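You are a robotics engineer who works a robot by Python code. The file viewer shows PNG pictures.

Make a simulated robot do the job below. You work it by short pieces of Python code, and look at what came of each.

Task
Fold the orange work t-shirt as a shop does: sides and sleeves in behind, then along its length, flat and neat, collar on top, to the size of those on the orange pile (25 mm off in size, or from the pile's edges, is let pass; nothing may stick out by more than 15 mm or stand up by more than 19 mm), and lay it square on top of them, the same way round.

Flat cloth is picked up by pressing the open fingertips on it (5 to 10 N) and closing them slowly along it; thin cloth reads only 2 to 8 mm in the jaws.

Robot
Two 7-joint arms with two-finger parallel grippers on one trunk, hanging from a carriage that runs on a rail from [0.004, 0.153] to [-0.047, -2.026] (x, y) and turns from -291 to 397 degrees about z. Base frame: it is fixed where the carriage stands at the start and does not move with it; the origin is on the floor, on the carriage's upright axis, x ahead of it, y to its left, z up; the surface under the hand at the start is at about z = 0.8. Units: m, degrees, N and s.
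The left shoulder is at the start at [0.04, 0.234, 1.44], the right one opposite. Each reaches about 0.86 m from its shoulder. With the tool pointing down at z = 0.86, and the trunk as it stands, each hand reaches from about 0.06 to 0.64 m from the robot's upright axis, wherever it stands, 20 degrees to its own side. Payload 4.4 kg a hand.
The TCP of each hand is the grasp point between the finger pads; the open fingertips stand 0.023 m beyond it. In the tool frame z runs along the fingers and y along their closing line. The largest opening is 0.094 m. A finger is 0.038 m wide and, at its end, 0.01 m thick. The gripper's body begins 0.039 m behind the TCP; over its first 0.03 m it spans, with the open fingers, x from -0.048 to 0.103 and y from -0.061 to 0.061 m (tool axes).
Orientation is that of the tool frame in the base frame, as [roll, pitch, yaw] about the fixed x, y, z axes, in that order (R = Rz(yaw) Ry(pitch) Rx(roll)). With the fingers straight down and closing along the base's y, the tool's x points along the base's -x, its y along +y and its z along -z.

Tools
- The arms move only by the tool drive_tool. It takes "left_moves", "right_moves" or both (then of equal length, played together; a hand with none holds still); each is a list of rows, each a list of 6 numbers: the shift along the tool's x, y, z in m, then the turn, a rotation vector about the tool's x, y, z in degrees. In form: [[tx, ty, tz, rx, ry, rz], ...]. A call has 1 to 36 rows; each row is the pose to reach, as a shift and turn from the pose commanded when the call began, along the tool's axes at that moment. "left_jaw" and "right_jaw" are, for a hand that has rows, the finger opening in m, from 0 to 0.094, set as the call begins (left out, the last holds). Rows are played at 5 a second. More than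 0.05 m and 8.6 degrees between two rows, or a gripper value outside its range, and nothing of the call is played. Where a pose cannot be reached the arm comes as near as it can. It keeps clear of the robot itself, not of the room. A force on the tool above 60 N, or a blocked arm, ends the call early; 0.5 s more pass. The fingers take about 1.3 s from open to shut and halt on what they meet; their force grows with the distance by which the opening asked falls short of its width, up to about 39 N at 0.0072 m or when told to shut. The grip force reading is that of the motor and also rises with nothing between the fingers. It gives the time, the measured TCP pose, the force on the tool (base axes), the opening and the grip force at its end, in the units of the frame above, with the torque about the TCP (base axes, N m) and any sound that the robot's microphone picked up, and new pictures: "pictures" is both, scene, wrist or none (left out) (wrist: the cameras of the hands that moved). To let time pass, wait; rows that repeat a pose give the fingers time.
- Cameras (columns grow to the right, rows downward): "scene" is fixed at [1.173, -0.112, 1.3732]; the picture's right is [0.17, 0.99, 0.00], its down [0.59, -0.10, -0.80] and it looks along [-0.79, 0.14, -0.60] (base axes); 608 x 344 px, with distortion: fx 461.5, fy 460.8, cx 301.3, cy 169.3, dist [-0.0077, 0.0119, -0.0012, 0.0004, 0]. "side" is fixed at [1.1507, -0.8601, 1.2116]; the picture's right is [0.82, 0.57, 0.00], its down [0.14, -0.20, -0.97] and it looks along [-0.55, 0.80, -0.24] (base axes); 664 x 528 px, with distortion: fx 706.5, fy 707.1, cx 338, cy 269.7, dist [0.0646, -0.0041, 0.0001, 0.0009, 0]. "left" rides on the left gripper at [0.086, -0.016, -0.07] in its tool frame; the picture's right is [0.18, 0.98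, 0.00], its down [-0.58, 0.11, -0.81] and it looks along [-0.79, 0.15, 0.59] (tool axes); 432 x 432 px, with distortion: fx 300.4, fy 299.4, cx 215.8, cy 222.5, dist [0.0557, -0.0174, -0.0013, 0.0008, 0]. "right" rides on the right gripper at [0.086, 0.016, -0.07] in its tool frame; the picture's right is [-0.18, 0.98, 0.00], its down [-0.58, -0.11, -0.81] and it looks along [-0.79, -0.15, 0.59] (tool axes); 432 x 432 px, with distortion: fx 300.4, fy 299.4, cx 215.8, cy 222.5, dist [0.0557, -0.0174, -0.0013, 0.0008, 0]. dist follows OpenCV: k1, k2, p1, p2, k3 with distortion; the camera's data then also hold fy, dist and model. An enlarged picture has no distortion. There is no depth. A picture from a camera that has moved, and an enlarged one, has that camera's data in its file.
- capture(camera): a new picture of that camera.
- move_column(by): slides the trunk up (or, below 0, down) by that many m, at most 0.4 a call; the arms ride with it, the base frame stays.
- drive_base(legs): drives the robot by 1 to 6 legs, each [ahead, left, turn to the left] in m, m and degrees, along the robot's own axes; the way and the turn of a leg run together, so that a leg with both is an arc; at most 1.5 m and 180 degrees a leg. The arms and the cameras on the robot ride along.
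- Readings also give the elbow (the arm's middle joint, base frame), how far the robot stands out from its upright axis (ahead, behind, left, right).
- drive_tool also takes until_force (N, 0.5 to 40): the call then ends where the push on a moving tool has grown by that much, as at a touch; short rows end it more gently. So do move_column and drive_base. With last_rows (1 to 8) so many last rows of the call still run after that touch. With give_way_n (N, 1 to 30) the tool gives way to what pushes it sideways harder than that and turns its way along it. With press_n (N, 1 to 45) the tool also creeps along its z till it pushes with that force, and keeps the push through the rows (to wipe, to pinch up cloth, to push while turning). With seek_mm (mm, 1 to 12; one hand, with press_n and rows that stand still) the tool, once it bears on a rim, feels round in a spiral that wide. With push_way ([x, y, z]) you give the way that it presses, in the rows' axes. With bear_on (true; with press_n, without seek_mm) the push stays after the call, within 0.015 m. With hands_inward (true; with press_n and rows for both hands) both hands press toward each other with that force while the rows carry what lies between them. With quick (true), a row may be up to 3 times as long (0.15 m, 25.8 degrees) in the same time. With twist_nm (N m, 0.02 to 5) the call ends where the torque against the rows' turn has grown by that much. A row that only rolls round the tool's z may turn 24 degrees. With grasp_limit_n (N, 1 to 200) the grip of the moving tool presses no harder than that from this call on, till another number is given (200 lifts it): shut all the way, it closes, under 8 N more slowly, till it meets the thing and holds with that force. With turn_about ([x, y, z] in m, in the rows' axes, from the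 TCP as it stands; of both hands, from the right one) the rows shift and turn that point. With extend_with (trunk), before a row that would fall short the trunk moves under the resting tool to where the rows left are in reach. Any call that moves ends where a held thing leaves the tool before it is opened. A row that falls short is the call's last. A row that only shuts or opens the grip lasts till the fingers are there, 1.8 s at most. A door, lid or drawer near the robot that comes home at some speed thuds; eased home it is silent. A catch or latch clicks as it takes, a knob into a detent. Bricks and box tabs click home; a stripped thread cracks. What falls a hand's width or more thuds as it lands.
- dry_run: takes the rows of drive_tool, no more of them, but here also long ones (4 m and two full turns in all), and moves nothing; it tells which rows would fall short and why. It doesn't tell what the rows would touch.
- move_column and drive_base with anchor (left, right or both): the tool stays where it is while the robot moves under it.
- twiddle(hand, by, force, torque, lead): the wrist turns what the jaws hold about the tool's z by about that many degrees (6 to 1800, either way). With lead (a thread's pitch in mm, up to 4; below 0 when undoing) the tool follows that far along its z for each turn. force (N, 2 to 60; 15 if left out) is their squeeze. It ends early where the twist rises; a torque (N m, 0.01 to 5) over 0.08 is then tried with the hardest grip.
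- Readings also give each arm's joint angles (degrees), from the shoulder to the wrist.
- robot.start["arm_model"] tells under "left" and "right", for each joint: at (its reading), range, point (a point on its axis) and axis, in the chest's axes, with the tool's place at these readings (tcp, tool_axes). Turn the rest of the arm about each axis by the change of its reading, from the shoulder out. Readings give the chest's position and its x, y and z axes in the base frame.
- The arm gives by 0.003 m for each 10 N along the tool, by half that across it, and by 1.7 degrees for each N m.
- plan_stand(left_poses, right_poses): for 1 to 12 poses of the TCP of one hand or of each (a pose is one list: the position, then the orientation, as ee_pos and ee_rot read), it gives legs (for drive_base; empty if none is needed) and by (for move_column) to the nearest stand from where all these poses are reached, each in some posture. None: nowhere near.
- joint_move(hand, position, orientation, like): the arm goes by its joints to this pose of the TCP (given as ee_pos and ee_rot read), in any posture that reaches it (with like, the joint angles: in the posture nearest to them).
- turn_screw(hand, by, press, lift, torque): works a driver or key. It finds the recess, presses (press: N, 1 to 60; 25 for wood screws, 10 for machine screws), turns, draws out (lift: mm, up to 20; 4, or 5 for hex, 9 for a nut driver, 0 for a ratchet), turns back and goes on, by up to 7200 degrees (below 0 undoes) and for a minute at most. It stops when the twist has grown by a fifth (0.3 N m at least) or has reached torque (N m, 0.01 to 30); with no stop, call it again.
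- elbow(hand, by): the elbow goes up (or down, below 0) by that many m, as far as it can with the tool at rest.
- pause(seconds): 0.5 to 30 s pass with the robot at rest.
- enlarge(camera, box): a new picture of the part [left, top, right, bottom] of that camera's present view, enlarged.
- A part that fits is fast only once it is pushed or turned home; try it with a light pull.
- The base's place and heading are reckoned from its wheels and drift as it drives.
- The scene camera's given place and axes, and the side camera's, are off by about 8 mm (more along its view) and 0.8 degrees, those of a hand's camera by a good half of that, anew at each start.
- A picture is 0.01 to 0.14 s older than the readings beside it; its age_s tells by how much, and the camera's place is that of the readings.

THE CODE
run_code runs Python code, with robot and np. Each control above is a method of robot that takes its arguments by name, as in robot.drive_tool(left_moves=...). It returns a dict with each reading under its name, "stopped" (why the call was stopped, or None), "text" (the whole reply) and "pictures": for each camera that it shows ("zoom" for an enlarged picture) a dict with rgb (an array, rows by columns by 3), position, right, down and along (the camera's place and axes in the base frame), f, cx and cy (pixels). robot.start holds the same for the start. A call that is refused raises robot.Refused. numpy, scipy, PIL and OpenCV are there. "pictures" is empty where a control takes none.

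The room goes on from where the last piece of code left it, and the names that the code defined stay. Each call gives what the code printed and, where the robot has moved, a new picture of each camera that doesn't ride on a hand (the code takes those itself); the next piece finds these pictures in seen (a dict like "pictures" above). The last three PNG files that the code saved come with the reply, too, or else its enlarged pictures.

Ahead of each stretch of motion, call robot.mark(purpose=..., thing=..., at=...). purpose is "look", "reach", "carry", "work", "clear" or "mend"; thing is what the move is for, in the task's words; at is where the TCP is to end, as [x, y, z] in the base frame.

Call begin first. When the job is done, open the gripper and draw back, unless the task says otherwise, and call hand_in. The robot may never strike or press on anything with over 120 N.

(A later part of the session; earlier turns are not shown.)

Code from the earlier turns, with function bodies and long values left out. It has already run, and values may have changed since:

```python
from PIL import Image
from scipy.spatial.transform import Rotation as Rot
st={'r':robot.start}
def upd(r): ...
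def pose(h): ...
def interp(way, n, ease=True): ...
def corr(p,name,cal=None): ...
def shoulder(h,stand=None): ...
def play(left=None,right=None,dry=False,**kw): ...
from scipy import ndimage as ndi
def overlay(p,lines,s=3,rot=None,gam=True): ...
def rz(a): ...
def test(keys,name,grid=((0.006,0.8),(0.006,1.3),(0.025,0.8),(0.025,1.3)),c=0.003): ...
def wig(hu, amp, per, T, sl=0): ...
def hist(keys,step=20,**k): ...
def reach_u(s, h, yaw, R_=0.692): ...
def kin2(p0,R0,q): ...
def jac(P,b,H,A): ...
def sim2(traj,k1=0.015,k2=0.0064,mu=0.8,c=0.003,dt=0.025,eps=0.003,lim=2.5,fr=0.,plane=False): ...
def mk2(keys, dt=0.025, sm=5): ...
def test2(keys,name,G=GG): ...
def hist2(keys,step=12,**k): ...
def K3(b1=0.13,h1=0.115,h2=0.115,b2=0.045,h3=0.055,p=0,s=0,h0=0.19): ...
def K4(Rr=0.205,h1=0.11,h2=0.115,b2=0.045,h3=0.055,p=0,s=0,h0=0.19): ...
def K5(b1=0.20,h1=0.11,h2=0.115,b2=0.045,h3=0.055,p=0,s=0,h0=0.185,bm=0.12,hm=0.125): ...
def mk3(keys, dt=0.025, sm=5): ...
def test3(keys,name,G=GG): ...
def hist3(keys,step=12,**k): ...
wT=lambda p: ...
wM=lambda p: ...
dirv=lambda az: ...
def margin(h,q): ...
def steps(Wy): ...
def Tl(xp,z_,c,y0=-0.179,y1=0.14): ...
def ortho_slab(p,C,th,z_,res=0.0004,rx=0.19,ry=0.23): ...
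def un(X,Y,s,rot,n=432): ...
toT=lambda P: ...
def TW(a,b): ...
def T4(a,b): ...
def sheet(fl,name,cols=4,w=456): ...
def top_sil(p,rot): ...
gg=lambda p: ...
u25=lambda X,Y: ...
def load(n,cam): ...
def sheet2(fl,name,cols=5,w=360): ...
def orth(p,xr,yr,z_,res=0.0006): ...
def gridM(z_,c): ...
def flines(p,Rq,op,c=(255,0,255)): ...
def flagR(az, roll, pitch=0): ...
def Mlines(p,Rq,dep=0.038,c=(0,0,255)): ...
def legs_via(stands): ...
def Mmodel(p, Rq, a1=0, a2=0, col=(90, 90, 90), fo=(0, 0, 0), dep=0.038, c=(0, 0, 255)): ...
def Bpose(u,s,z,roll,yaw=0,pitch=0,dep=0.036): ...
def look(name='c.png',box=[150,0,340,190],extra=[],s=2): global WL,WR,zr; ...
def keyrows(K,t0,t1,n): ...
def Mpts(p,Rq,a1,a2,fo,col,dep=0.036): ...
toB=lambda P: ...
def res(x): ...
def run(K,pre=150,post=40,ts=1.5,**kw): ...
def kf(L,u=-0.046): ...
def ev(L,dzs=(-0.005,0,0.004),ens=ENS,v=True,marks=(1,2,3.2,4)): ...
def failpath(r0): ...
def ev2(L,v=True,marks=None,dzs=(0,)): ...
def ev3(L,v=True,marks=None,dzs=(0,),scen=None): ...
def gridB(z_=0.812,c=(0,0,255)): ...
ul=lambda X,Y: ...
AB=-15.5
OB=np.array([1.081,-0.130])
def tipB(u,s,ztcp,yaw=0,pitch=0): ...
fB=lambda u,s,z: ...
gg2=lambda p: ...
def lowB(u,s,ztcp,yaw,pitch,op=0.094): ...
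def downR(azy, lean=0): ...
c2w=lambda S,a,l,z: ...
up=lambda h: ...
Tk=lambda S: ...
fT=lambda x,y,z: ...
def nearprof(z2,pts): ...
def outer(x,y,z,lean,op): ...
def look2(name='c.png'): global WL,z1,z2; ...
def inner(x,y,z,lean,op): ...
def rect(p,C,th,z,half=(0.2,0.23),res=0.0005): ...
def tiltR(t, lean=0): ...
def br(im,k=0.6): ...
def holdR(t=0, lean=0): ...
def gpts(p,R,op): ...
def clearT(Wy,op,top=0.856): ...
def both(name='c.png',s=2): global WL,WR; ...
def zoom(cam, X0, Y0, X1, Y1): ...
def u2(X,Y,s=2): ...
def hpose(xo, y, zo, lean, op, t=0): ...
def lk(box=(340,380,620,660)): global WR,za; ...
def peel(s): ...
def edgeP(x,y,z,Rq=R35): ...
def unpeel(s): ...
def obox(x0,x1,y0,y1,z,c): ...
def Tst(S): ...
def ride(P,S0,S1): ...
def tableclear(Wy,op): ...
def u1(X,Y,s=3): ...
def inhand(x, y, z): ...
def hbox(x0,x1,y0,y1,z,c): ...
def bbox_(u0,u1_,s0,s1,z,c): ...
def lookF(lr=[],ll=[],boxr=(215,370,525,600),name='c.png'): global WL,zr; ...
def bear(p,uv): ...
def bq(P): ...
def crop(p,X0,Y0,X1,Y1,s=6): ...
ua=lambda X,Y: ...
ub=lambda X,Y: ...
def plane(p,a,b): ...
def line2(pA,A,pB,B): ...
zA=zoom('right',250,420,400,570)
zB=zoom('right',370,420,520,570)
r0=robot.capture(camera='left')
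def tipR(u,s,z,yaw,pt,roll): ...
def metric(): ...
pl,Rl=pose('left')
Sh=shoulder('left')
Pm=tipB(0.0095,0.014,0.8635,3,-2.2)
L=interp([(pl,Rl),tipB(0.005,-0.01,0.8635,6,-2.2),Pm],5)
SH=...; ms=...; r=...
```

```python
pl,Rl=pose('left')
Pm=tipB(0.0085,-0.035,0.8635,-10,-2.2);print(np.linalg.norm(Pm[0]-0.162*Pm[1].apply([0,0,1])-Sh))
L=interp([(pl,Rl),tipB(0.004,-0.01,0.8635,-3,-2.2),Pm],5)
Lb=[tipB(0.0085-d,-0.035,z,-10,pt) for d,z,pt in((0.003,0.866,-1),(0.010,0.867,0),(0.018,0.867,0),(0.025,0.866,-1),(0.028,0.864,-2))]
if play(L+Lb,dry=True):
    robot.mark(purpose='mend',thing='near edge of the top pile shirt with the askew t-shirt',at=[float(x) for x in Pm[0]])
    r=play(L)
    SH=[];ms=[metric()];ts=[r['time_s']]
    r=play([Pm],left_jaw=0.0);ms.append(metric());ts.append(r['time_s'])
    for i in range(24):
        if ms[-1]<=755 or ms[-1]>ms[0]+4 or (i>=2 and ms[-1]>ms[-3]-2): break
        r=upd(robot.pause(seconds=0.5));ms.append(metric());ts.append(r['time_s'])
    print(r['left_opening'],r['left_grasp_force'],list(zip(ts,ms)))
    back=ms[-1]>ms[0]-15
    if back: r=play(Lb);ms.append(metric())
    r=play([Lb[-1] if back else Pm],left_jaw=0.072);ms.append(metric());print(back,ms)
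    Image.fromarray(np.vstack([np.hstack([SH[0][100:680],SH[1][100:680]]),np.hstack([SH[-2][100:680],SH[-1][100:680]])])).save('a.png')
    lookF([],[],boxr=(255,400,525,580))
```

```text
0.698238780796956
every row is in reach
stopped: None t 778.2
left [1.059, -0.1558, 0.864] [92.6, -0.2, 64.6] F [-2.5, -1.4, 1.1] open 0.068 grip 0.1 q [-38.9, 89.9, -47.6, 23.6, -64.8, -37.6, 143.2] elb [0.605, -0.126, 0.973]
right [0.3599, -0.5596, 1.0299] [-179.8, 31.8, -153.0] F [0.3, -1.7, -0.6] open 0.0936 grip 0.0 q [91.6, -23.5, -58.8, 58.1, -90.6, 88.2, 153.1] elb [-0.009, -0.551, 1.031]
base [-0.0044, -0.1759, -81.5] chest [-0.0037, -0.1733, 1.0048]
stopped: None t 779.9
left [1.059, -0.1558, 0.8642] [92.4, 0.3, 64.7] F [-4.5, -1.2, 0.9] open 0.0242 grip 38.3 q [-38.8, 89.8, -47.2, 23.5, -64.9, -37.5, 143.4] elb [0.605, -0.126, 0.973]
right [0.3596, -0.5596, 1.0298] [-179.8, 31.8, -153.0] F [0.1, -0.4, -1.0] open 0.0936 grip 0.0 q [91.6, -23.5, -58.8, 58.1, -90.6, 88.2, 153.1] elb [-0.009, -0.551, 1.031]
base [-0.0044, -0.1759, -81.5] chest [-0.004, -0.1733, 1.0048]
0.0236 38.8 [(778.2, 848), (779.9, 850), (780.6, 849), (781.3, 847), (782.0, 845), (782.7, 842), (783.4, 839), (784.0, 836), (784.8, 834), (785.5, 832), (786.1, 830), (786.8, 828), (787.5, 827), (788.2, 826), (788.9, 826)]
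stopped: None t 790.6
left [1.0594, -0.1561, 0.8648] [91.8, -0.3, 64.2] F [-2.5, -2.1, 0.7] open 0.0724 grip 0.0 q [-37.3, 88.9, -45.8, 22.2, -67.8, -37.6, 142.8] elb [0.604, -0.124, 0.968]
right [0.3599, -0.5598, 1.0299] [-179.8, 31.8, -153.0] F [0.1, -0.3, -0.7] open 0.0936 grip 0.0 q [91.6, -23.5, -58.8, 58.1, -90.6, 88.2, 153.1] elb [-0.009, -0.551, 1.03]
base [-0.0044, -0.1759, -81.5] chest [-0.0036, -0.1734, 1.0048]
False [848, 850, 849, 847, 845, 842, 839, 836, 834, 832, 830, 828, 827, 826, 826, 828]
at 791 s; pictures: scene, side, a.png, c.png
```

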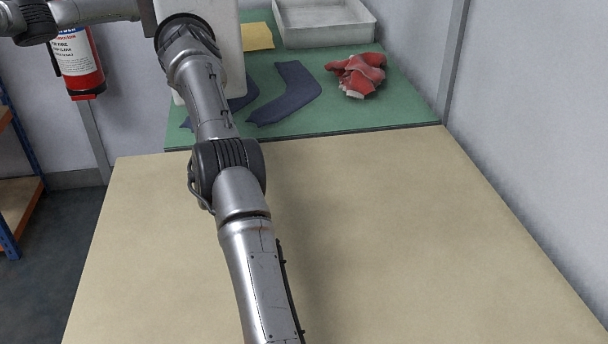

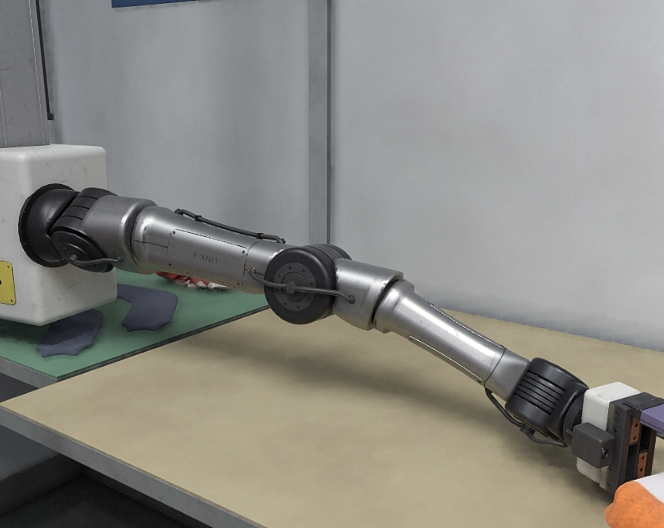

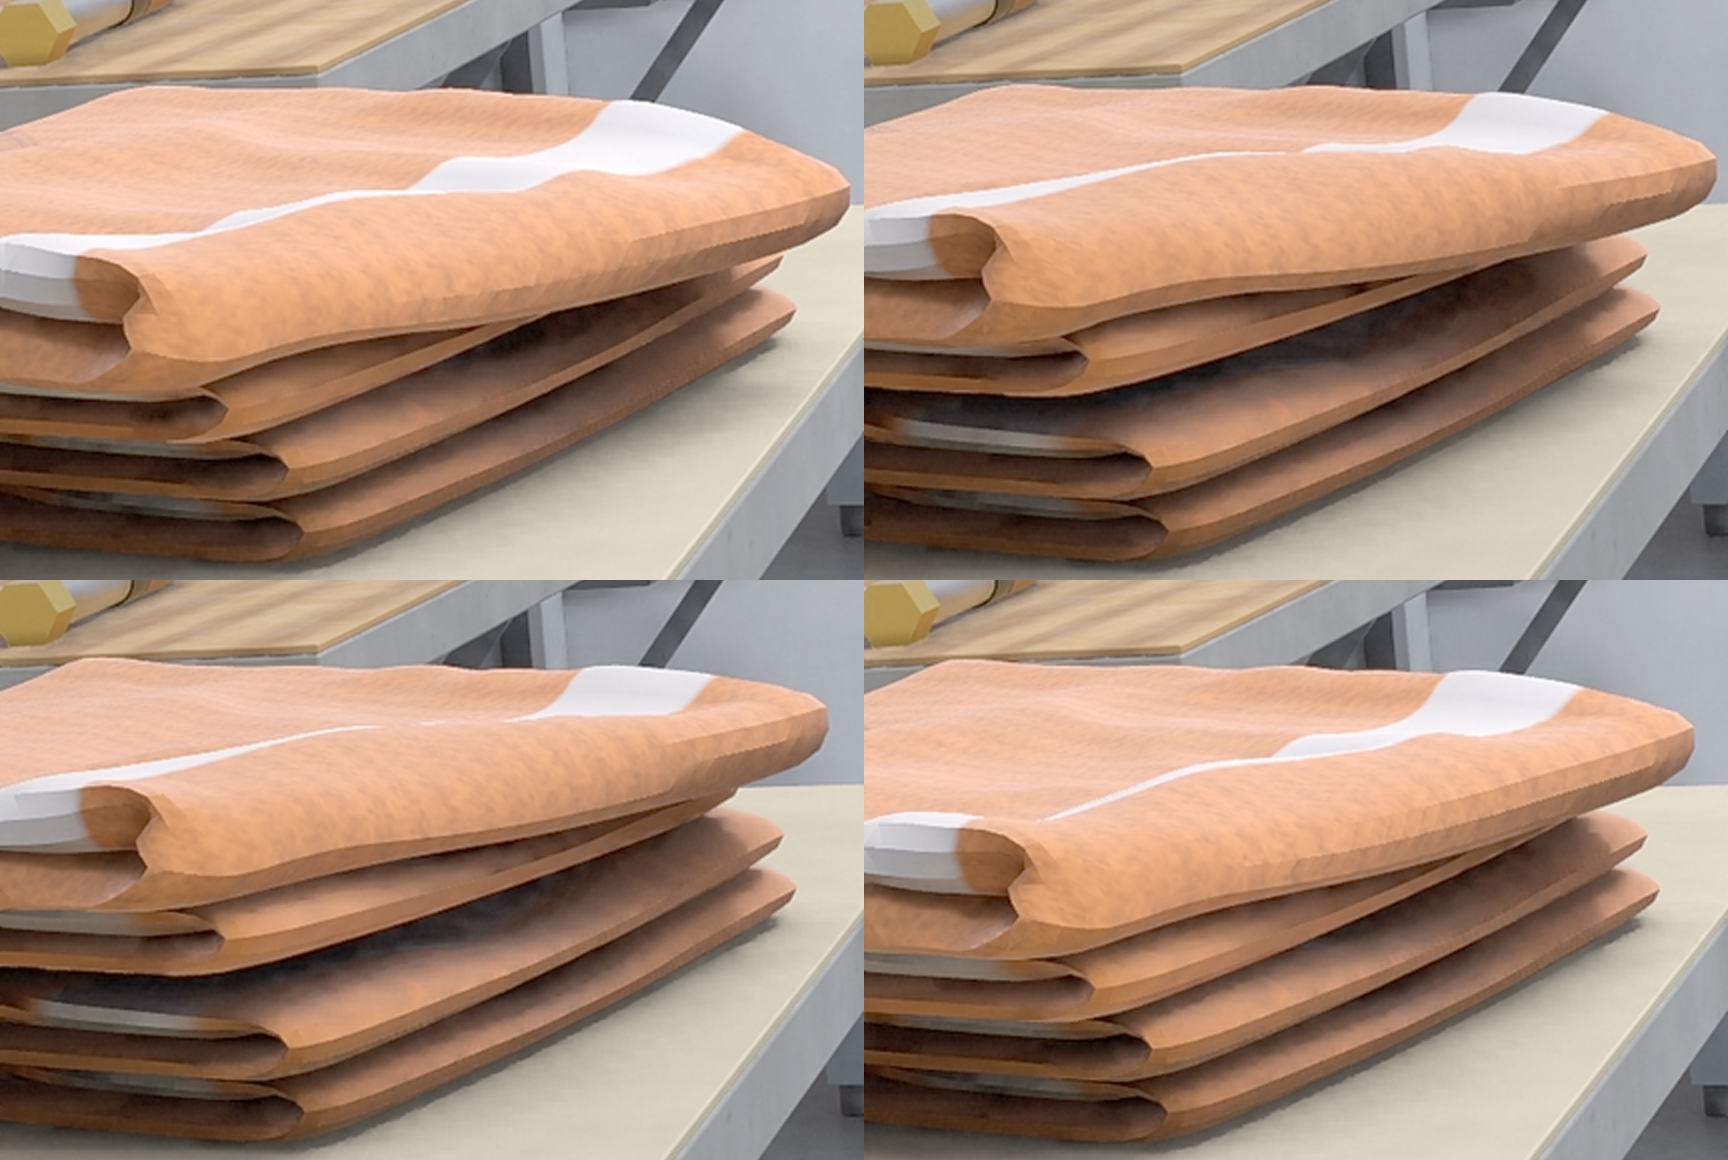

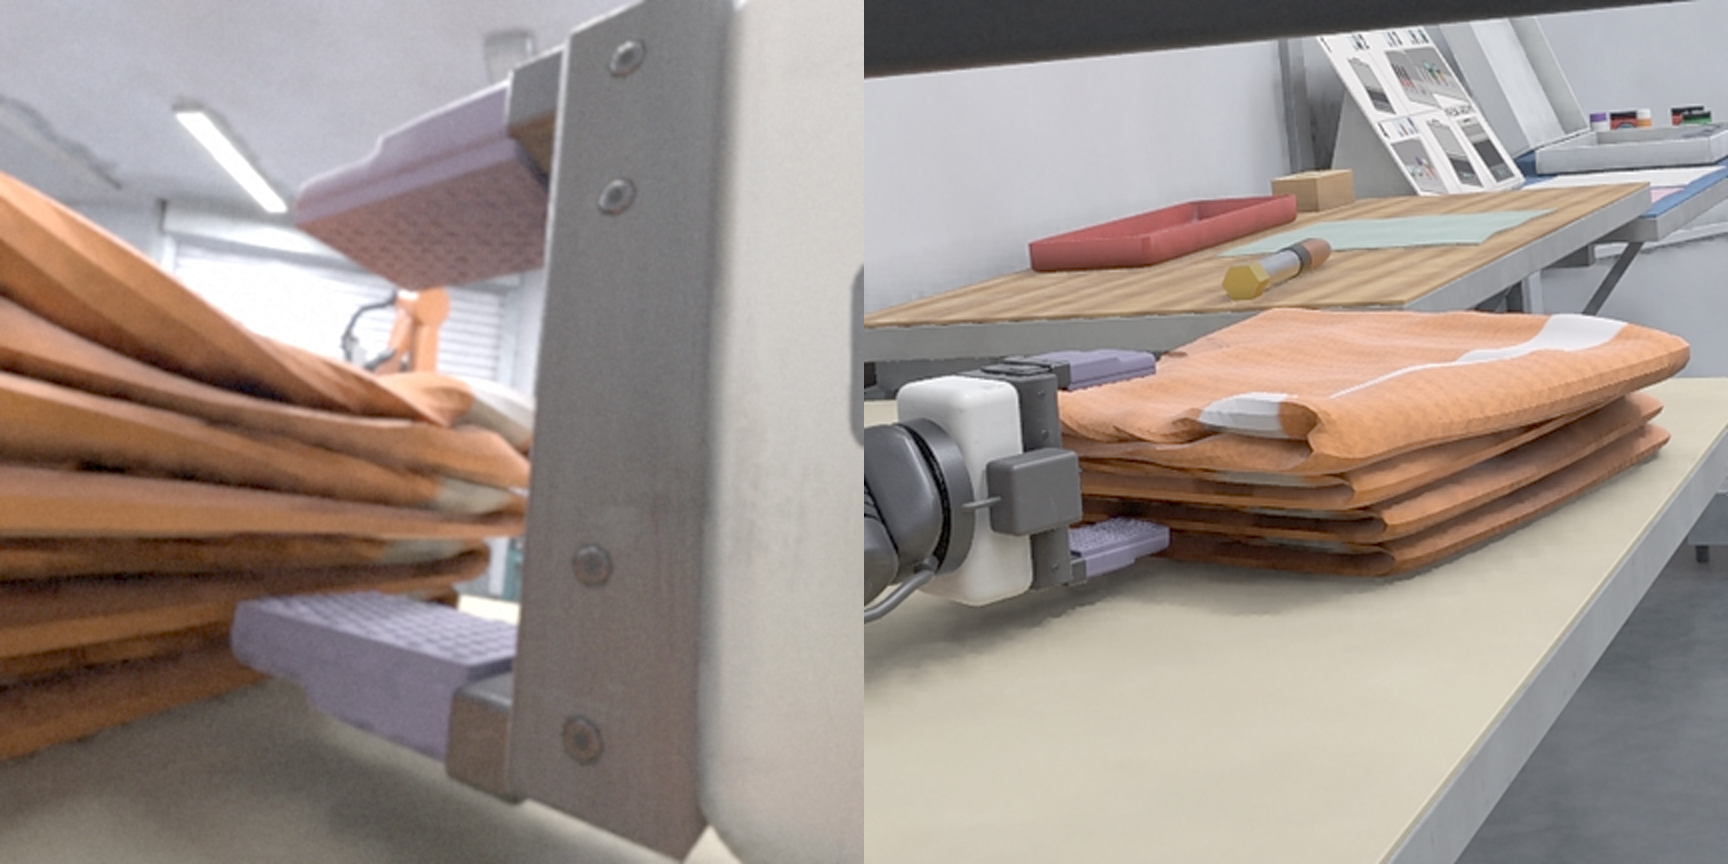

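```python
def metric():
    z=zoom('right',370,420,520,570);im=overlay(z,[],2,2);SH.append(im)
    a=im.astype(int);m=(a[...,0]-a[...,2]>45)&(a[...,0]-a[...,1]>28)
    m=ndi.binary_opening(m,iterations=1);m[:170]=0;m[272:]=0;m[:,:640]=0
    return int(np.nonzero(m.any(0))[0].max())
Lb=[tipB(0.0085-d,-0.035,z,-10,-2.2) for d,z in((0.003,0.8645),(0.009,0.865),(0.016,0.865),(0.020,0.864))]
Pn=tipB(-0.0115,-0.035,0.8635,-20,-2.2);print(np.linalg.norm(Pn[0]-0.162*Pn[1].apply([0,0,1])-Sh))
Ln=interp([Lb[-1],Pn],3)
if play(Lb+Ln,dry=True):
    robot.mark(purpose='mend',thing='turn the folded t-shirt back square on the pile shirt',at=[float(x) for x in Pn[0]])
    SH=[];m0=[metric()]
    r=play([Pm],left_jaw=0.0);r=play(Lb);m0.append(metric())
    r=play([Lb[-1]],left_jaw=0.068);r=play(Ln);m0.append(metric());print(m0)
    ms=[m0[-1]];ts=[r['time_s']]
    r=play([Pn],left_jaw=0.0);ms.append(metric());ts.append(r['time_s'])
    for i in range(24):
        if ms[-1]<=722 or ms[-1]>ms[0]+6 or (i>=3 and ms[-1]>ms[-3]-2): break
        r=upd(robot.pause(seconds=0.5));ms.append(metric());ts.append(r['time_s'])
    print(r['left_opening'],r['left_grasp_force'],list(zip(ts,ms)))
    r=play([Pn],left_jaw=0.068);ms.append(metric());print(ms[-1])
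    Image.fromarray(np.vstack([np.hstack([SH[0][100:680],SH[2][100:680]]),np.hstack([SH[-2][100:680],SH[-1][100:680]])])).save('a.png')
    lookF([],[],boxr=(255,400,525,580))
```

```text
0.7005659495058569
every row is in reach
stopped: None t 792.0
left [1.0585, -0.156, 0.8637] [92.4, 0.2, 64.8] F [-3.0, -2.3, -0.7] open 0.0232 grip 39.1 q [-39.8, 90.3, -47.7, 24.3, -62.9, -38.0, 142.6] elb [0.605, -0.127, 0.975]
right [0.3596, -0.5596, 1.0298] [-179.8, 31.8, -153.0] F [0.4, -0.2, -0.8] open 0.0936 grip 0.0 q [91.6, -23.5, -58.8, 58.1, -90.6, 88.2, 153.1] elb [-0.009, -0.551, 1.0309]
base [-0.0044, -0.1759, -81.5] chest [-0.004, -0.1733, 1.0048]
stopped: None t 793.2
left [1.0399, -0.1505, 0.8644] [92.1, 0.2, 64.3] F [-2.3, -1.7, -1.4] open 0.0232 grip 39.5 q [-45.7, 98.3, -63.3, 39.1, -39.9, -49.2, 139.8] elb [0.609, -0.152, 1.013]
right [0.3599, -0.5598, 1.03] [-179.8, 31.8, -153.0] F [0.4, -1.0, -0.5] open 0.0936 grip 0.1 q [91.6, -23.5, -58.8, 58.1, -90.6, 88.2, 153.1] elb [-0.009, -0.551, 1.03]
base [-0.0044, -0.1759, -81.5] chest [-0.0036, -0.1735, 1.0048]
stopped: None t 794.4
left [1.0398, -0.151, 0.8656] [92.0, -0.2, 64.4] F [-3.2, -2.5, 0.4] open 0.0674 grip 0.1 q [-45.7, 98.6, -63.6, 39.5, -39.5, -49.3, 139.3] elb [0.609, -0.154, 1.015]
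right [0.36, -0.5597, 1.03] [-179.8, 31.8, -153.0] F [0.4, -1.0, -0.4] open 0.0936 grip 0.1 q [91.6, -23.5, -58.8, 58.1, -90.6, 88.2, 153.1] elb [-0.009, -0.551, 1.031]
base [-0.0044, -0.1759, -81.5] chest [-0.0036, -0.1734, 1.0049]
stopped: None t 795.5
left [1.0416, -0.1472, 0.8644] [92.5, -0.1, 54.8] F [-2.3, -2.9, 0.4] open 0.0674 grip 0.1 q [-42.3, 88.3, -53.2, 21.0, -67.5, -49.5, 152.5] elb [0.602, -0.114, 0.965]
right [0.3599, -0.5596, 1.0299] [-179.8, 31.8, -153.0] F [1.2, -1.8, -0.7] open 0.0936 grip 0.0 q [91.6, -23.5, -58.8, 58.1, -90.6, 88.2, 153.1] elb [-0.009, -0.551, 1.031]
base [-0.0044, -0.1759, -81.5] chest [-0.0036, -0.1734, 1.0049]
[828, 799, 799]
stopped: None t 796.8
left [1.0416, -0.1471, 0.8641] [92.1, 0.2, 54.4] F [-2.6, -1.8, 0.4] open 0.0234 grip 38.9 q [-39.7, 87.0, -52.0, 18.9, -71.6, -49.1, 153.6] elb [0.601, -0.111, 0.959]
right [0.3597, -0.5598, 1.03] [-179.8, 31.8, -153.0] F [0.7, -1.7, 0.2] open 0.0936 grip 0.0 q [91.6, -23.5, -58.8, 58.1, -90.6, 88.2, 153.1] elb [-0.009, -0.551, 1.031]
base [-0.0044, -0.1759, -81.5] chest [-0.0038, -0.1735, 1.0049]
0.0234 39.4 [(795.5, 799), (796.8, 798), (797.5, 796), (798.1, 795), (798.8, 794), (799.5, 793), (800.2, 793)]
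stopped: None t 801.5
left [1.0419, -0.1475, 0.8644] [92.2, -0.3, 54.4] F [-2.9, -1.5, 1.7] open 0.0684 grip 0.1 q [-39.1, 86.9, -52.0, 18.5, -72.6, -48.8, 153.5] elb [0.601, -0.111, 0.958]
right [0.3597, -0.5597, 1.0298] [-179.8, 31.8, -153.0] F [0.1, -1.4, -0.5] open 0.0936 grip 0.1 q [91.6, -23.5, -58.8, 58.1, -90.6, 88.2, 153.1] elb [-0.009, -0.551, 1.031]
base [-0.0044, -0.1759, -81.5] chest [-0.0038, -0.1733, 1.0049]
793
at 802 s; pictures: scene, side, a.png, c.png
```

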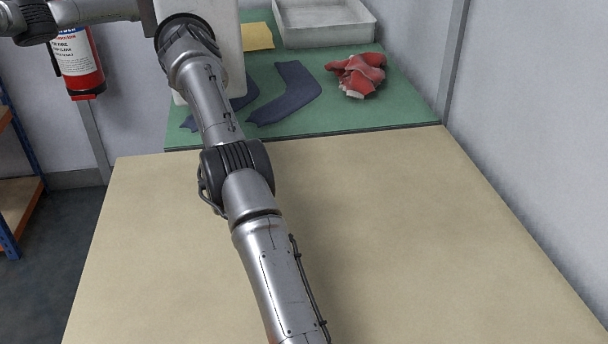

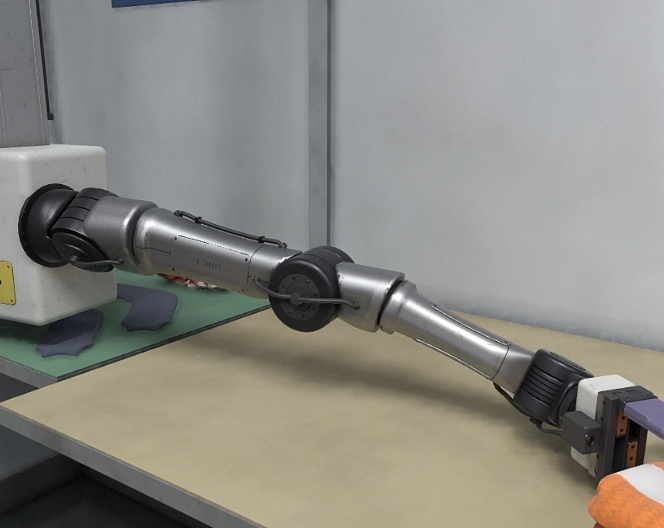

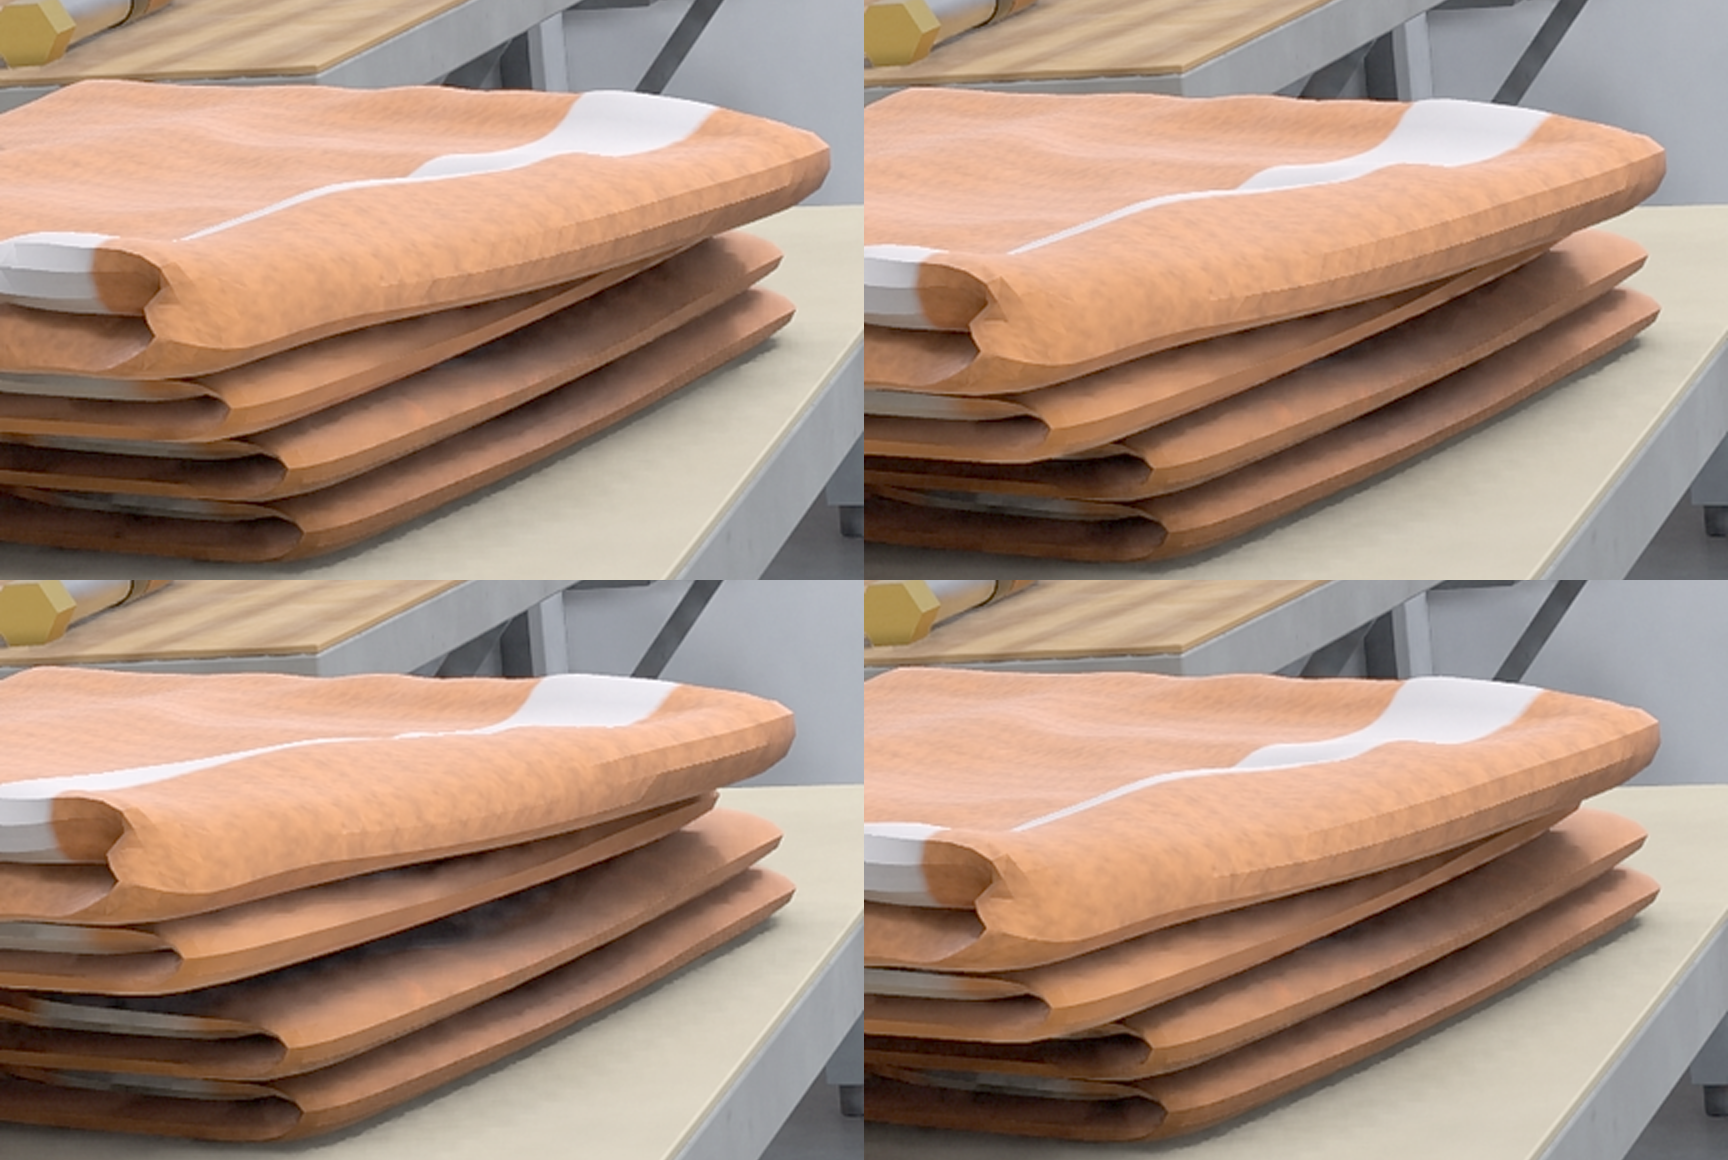

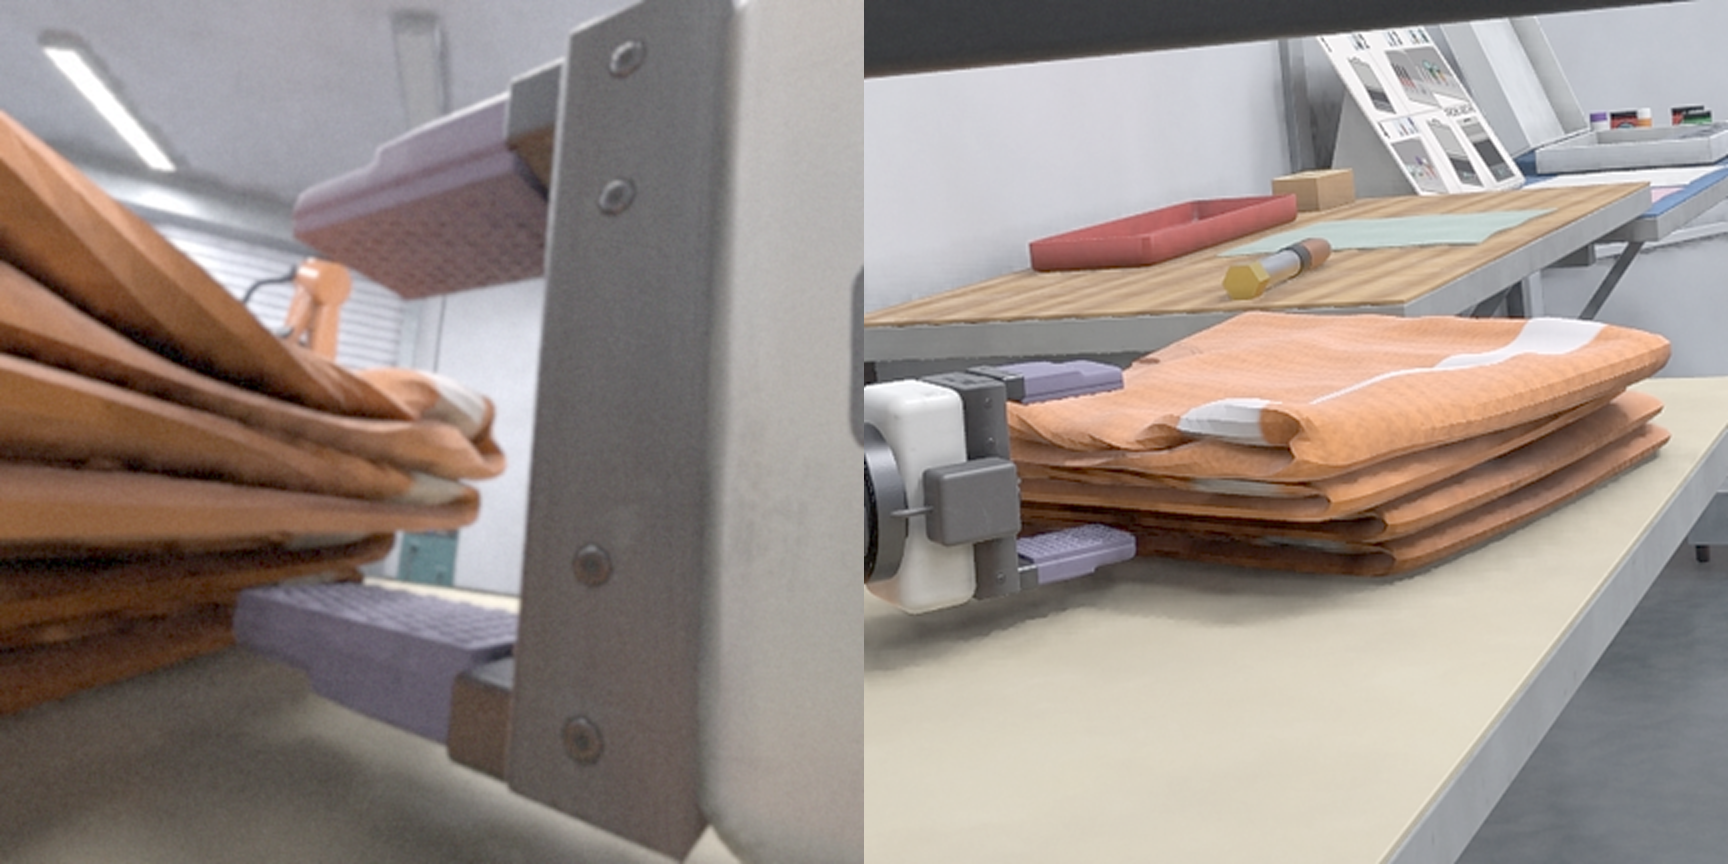

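```python
pl,Rl=pose('left')
Pn=tipB(-0.012,-0.10,0.8635,-15,-2.2)
L=interp([(pl,Rl),tipB(-0.016,-0.065,0.8635,-17,-2.2),Pn],5)
if play(L,dry=True):
    robot.mark(purpose='mend',thing='turn the folded t-shirt back square on the pile shirt',at=[float(x) for x in Pn[0]])
    r=play(L);SH=[]
    ms=[metric()];ts=[r['time_s']]
    r=play([Pn],left_jaw=0.0);ms.append(metric());ts.append(r['time_s'])
    for i in range(30):
        if ms[-1]<=730 or ms[-1]>ms[0]+6 or (i>=3 and ms[-1]>ms[-3]-2): break
        r=upd(robot.pause(seconds=0.5));ms.append(metric());ts.append(r['time_s'])
    print(r['left_opening'],r['left_grasp_force'],list(zip(ts,ms)))
    r=play([Pn],left_jaw=0.068);ms.append(metric());print(ms[-1])
    Image.fromarray(np.vstack([np.hstack([SH[0][100:680],SH[1][100:680]]),np.hstack([SH[-2][100:680],SH[-1][100:680]])])).save('a.png')
    lookF([],[],boxr=(255,400,525,580))
```

```text
every row is in reach
stopped: None t 803.2
left [1.0238, -0.2115, 0.8642] [92.0, 0.0, 59.6] F [-3.2, -1.5, 0.8] open 0.0684 grip 0.1 q [-41.8, 103.5, -60.5, 47.8, -41.9, -51.7, 133.1] elb [0.608, -0.176, 1.039]
right [0.3601, -0.5596, 1.03] [-179.8, 31.8, -153.0] F [0.1, -0.9, 0.3] open 0.0936 grip 0.0 q [91.8, -23.5, -58.8, 58.0, -90.6, 88.3, 153.1] elb [-0.009, -0.55, 1.03]
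base [-0.0044, -0.1759, -81.5] chest [-0.0036, -0.1733, 1.0039]
stopped: None t 804.3
left [1.0226, -0.2115, 0.8649] [92.4, 0.2, 59.6] F [-1.7, -1.6, 0.0] open 0.0242 grip 38.6 q [-41.6, 104.0, -61.4, 48.6, -41.7, -51.8, 133.6] elb [0.608, -0.178, 1.042]
right [0.3599, -0.5598, 1.03] [-179.8, 31.8, -153.0] F [0.0, -0.9, 0.3] open 0.0936 grip 0.1 q [91.8, -23.5, -58.8, 58.0, -90.6, 88.3, 153.1] elb [-0.009, -0.55, 1.03]
base [-0.0044, -0.1759, -81.5] chest [-0.0036, -0.1734, 1.0039]
0.0238 39.0 [(803.2, 794), (804.3, 792), (805.0, 787), (805.7, 782), (806.4, 776), (807.0, 770), (807.8, 765), (808.5, 759), (809.2, 754), (809.9, 748), (810.6, 743), (811.2, 738), (811.9, 733), (812.6, 728)]
stopped: None t 814.0
left [1.0228, -0.2121, 0.8644] [92.3, 0.1, 59.5] F [-2.9, -1.8, 0.5] open 0.0682 grip 0.1 q [-41.6, 103.8, -61.0, 48.3, -42.0, -51.7, 133.4] elb [0.608, -0.177, 1.041]
right [0.3598, -0.5597, 1.0299] [-179.8, 31.8, -153.0] F [0.0, -0.9, 0.2] open 0.0936 grip 0.0 q [91.8, -23.5, -58.8, 58.0, -90.6, 88.3, 153.1] elb [-0.009, -0.55, 1.03]
base [-0.0044, -0.1759, -81.5] chest [-0.0038, -0.1733, 1.0039]
726
at 814 s; pictures: scene, side, a.png, c.png
```

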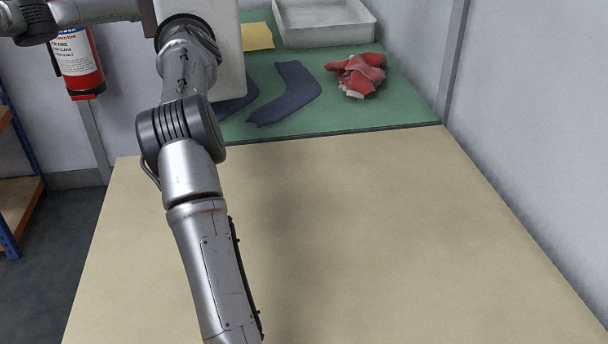

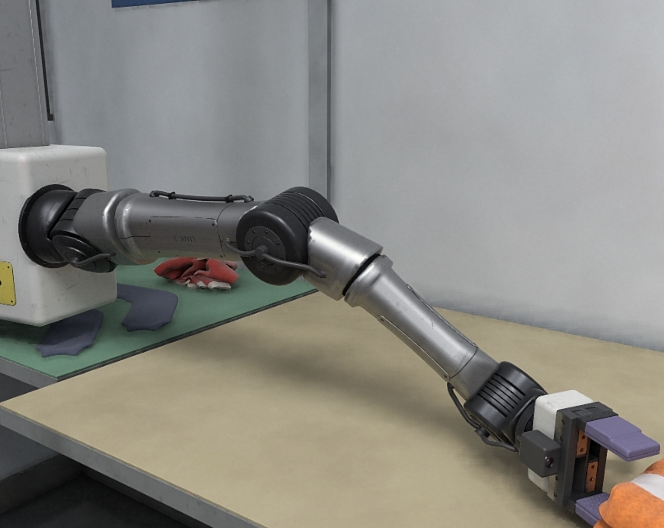

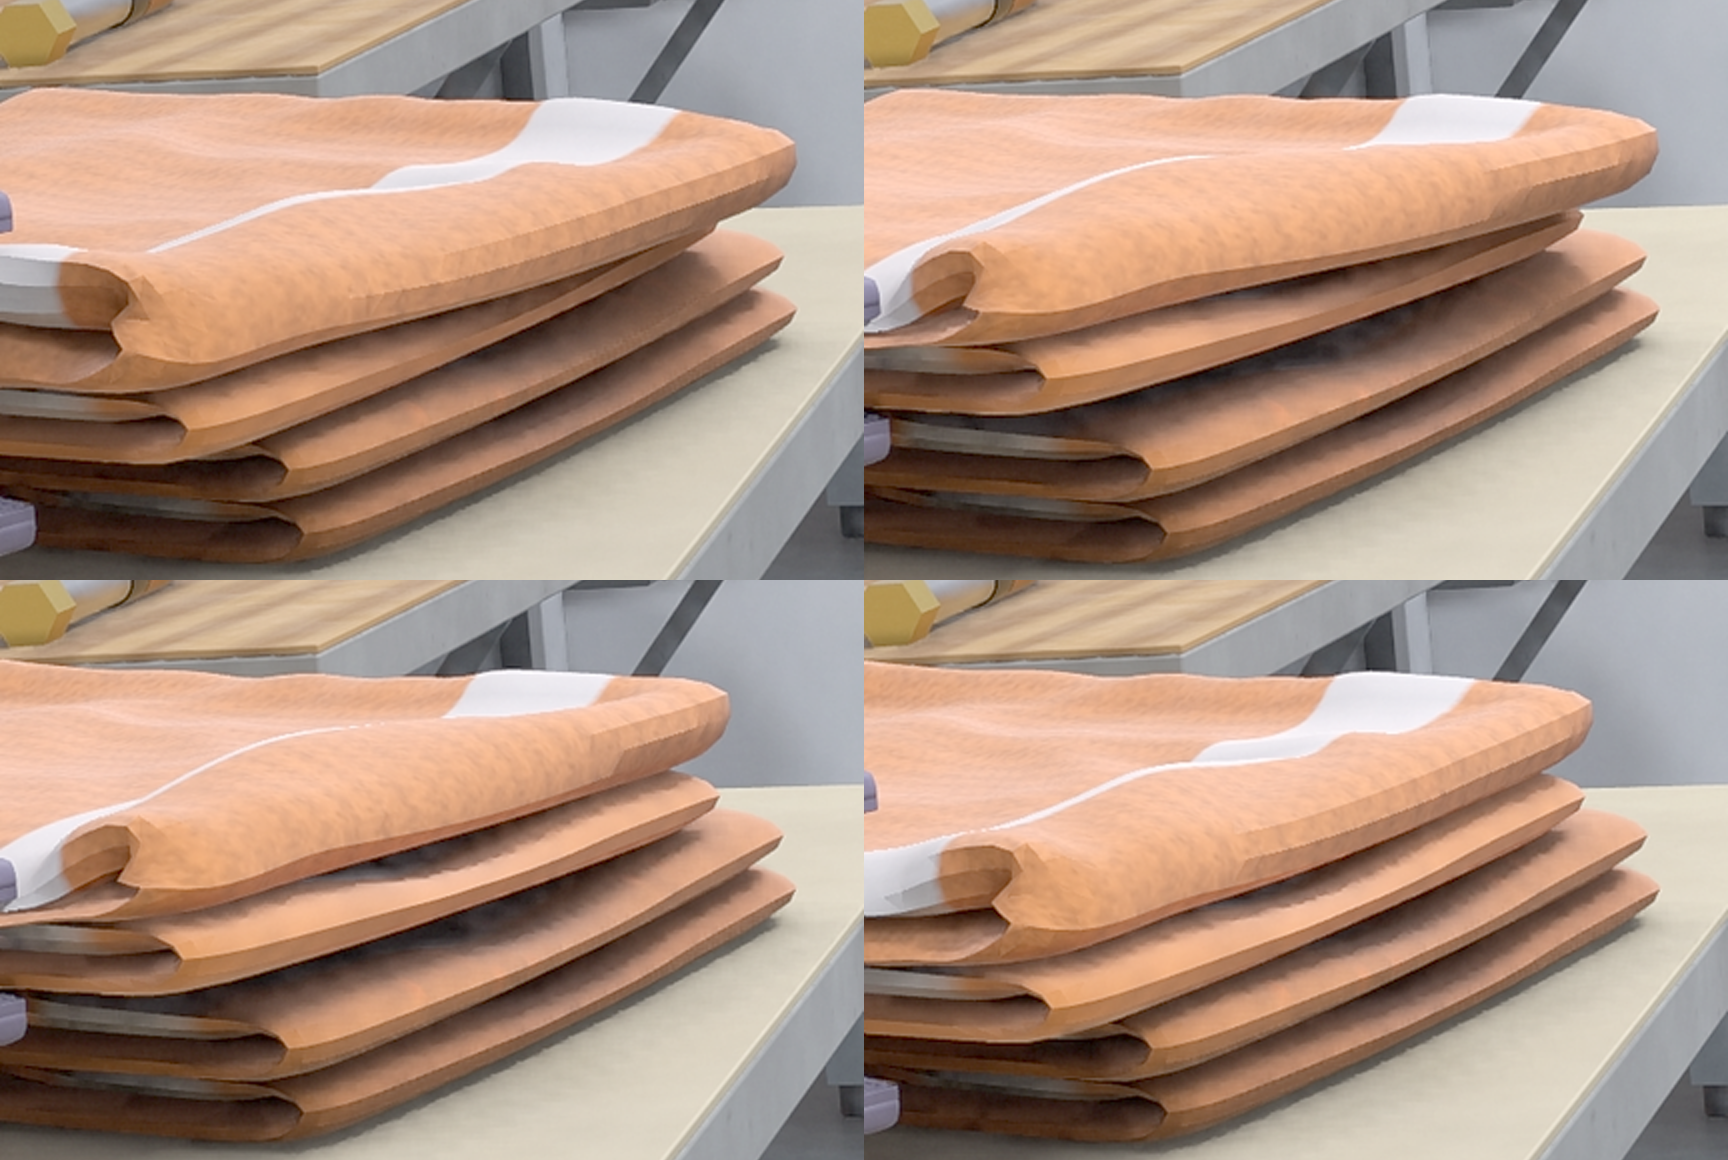

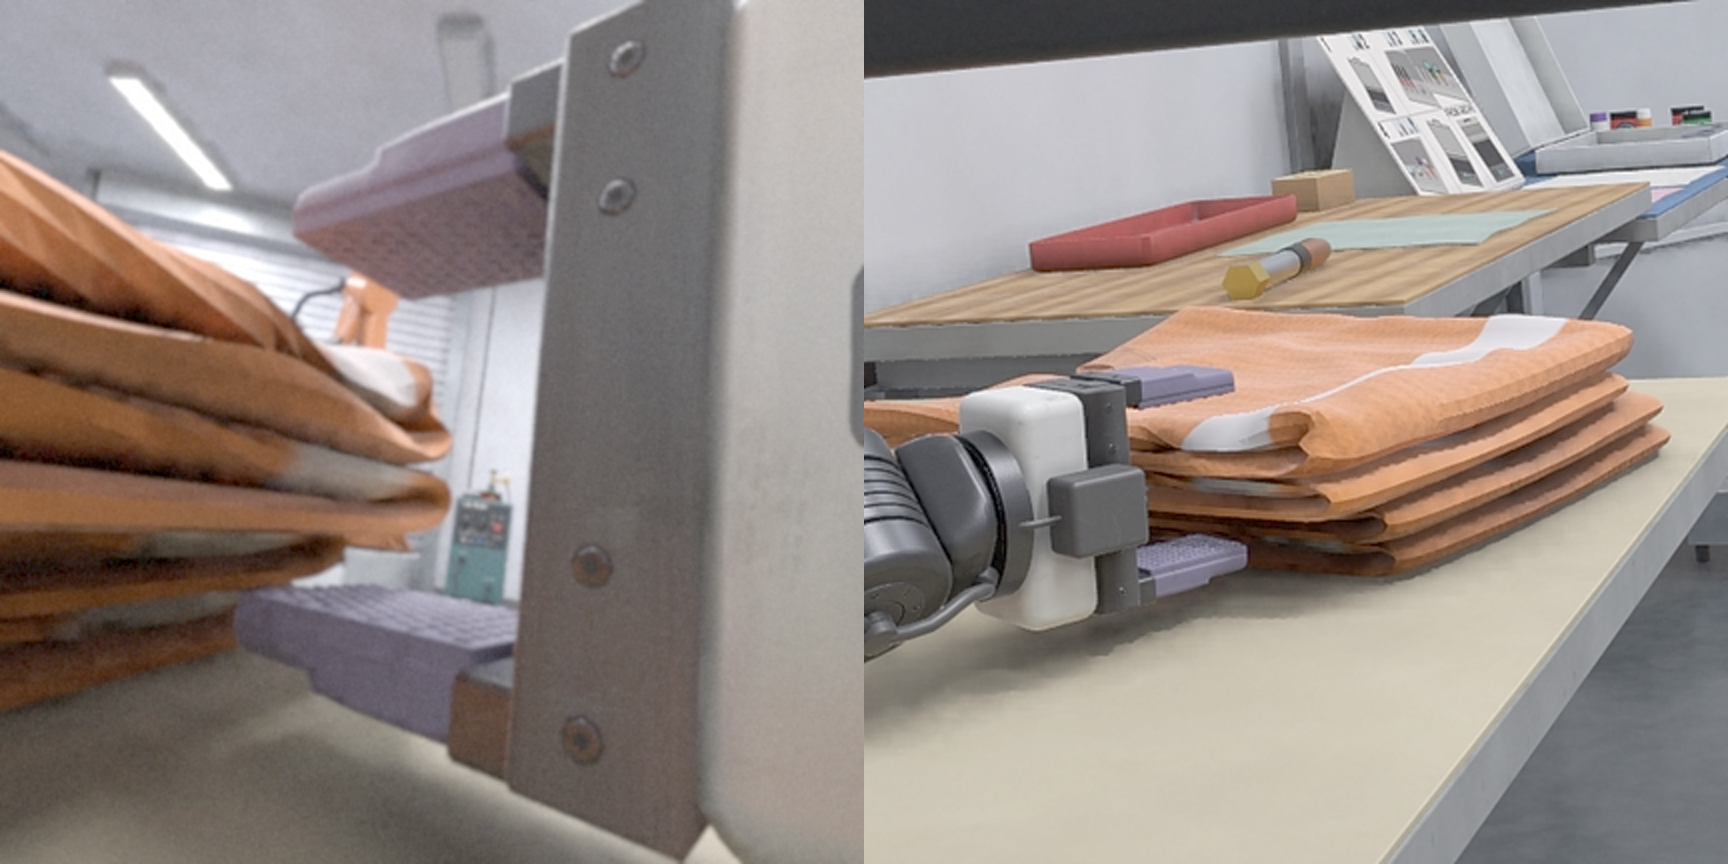

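```python
print(pose('left'))
```

```text
(array([ 1.0228, -0.2121,  0.8644]), Rotation.from_matrix(array([[ 0.50753759,  0.03546383,  0.86089948],
                            [ 0.86162785, -0.01886581, -0.50718984],
                            [-0.00174533,  0.99919287, -0.04013173]])))
at 814 s; pictures: none, as the robot has not moved
```

```python
lookF([],[],boxr=(255,400,525,580))
print(metric())
Image.fromarray(SH[-1]).save('d.png')
print(robot.capture(camera='right')['pictures']['right']['position'])
w=corr(robot.capture(camera='right')['pictures']['right'],'right')
Image.fromarray(overlay(w,[],2,2)).save('e.png')
```

```text
726
[ 0.2533 -0.596   1.0423]
at 814 s; pictures: c.png, d.png, e.png
```

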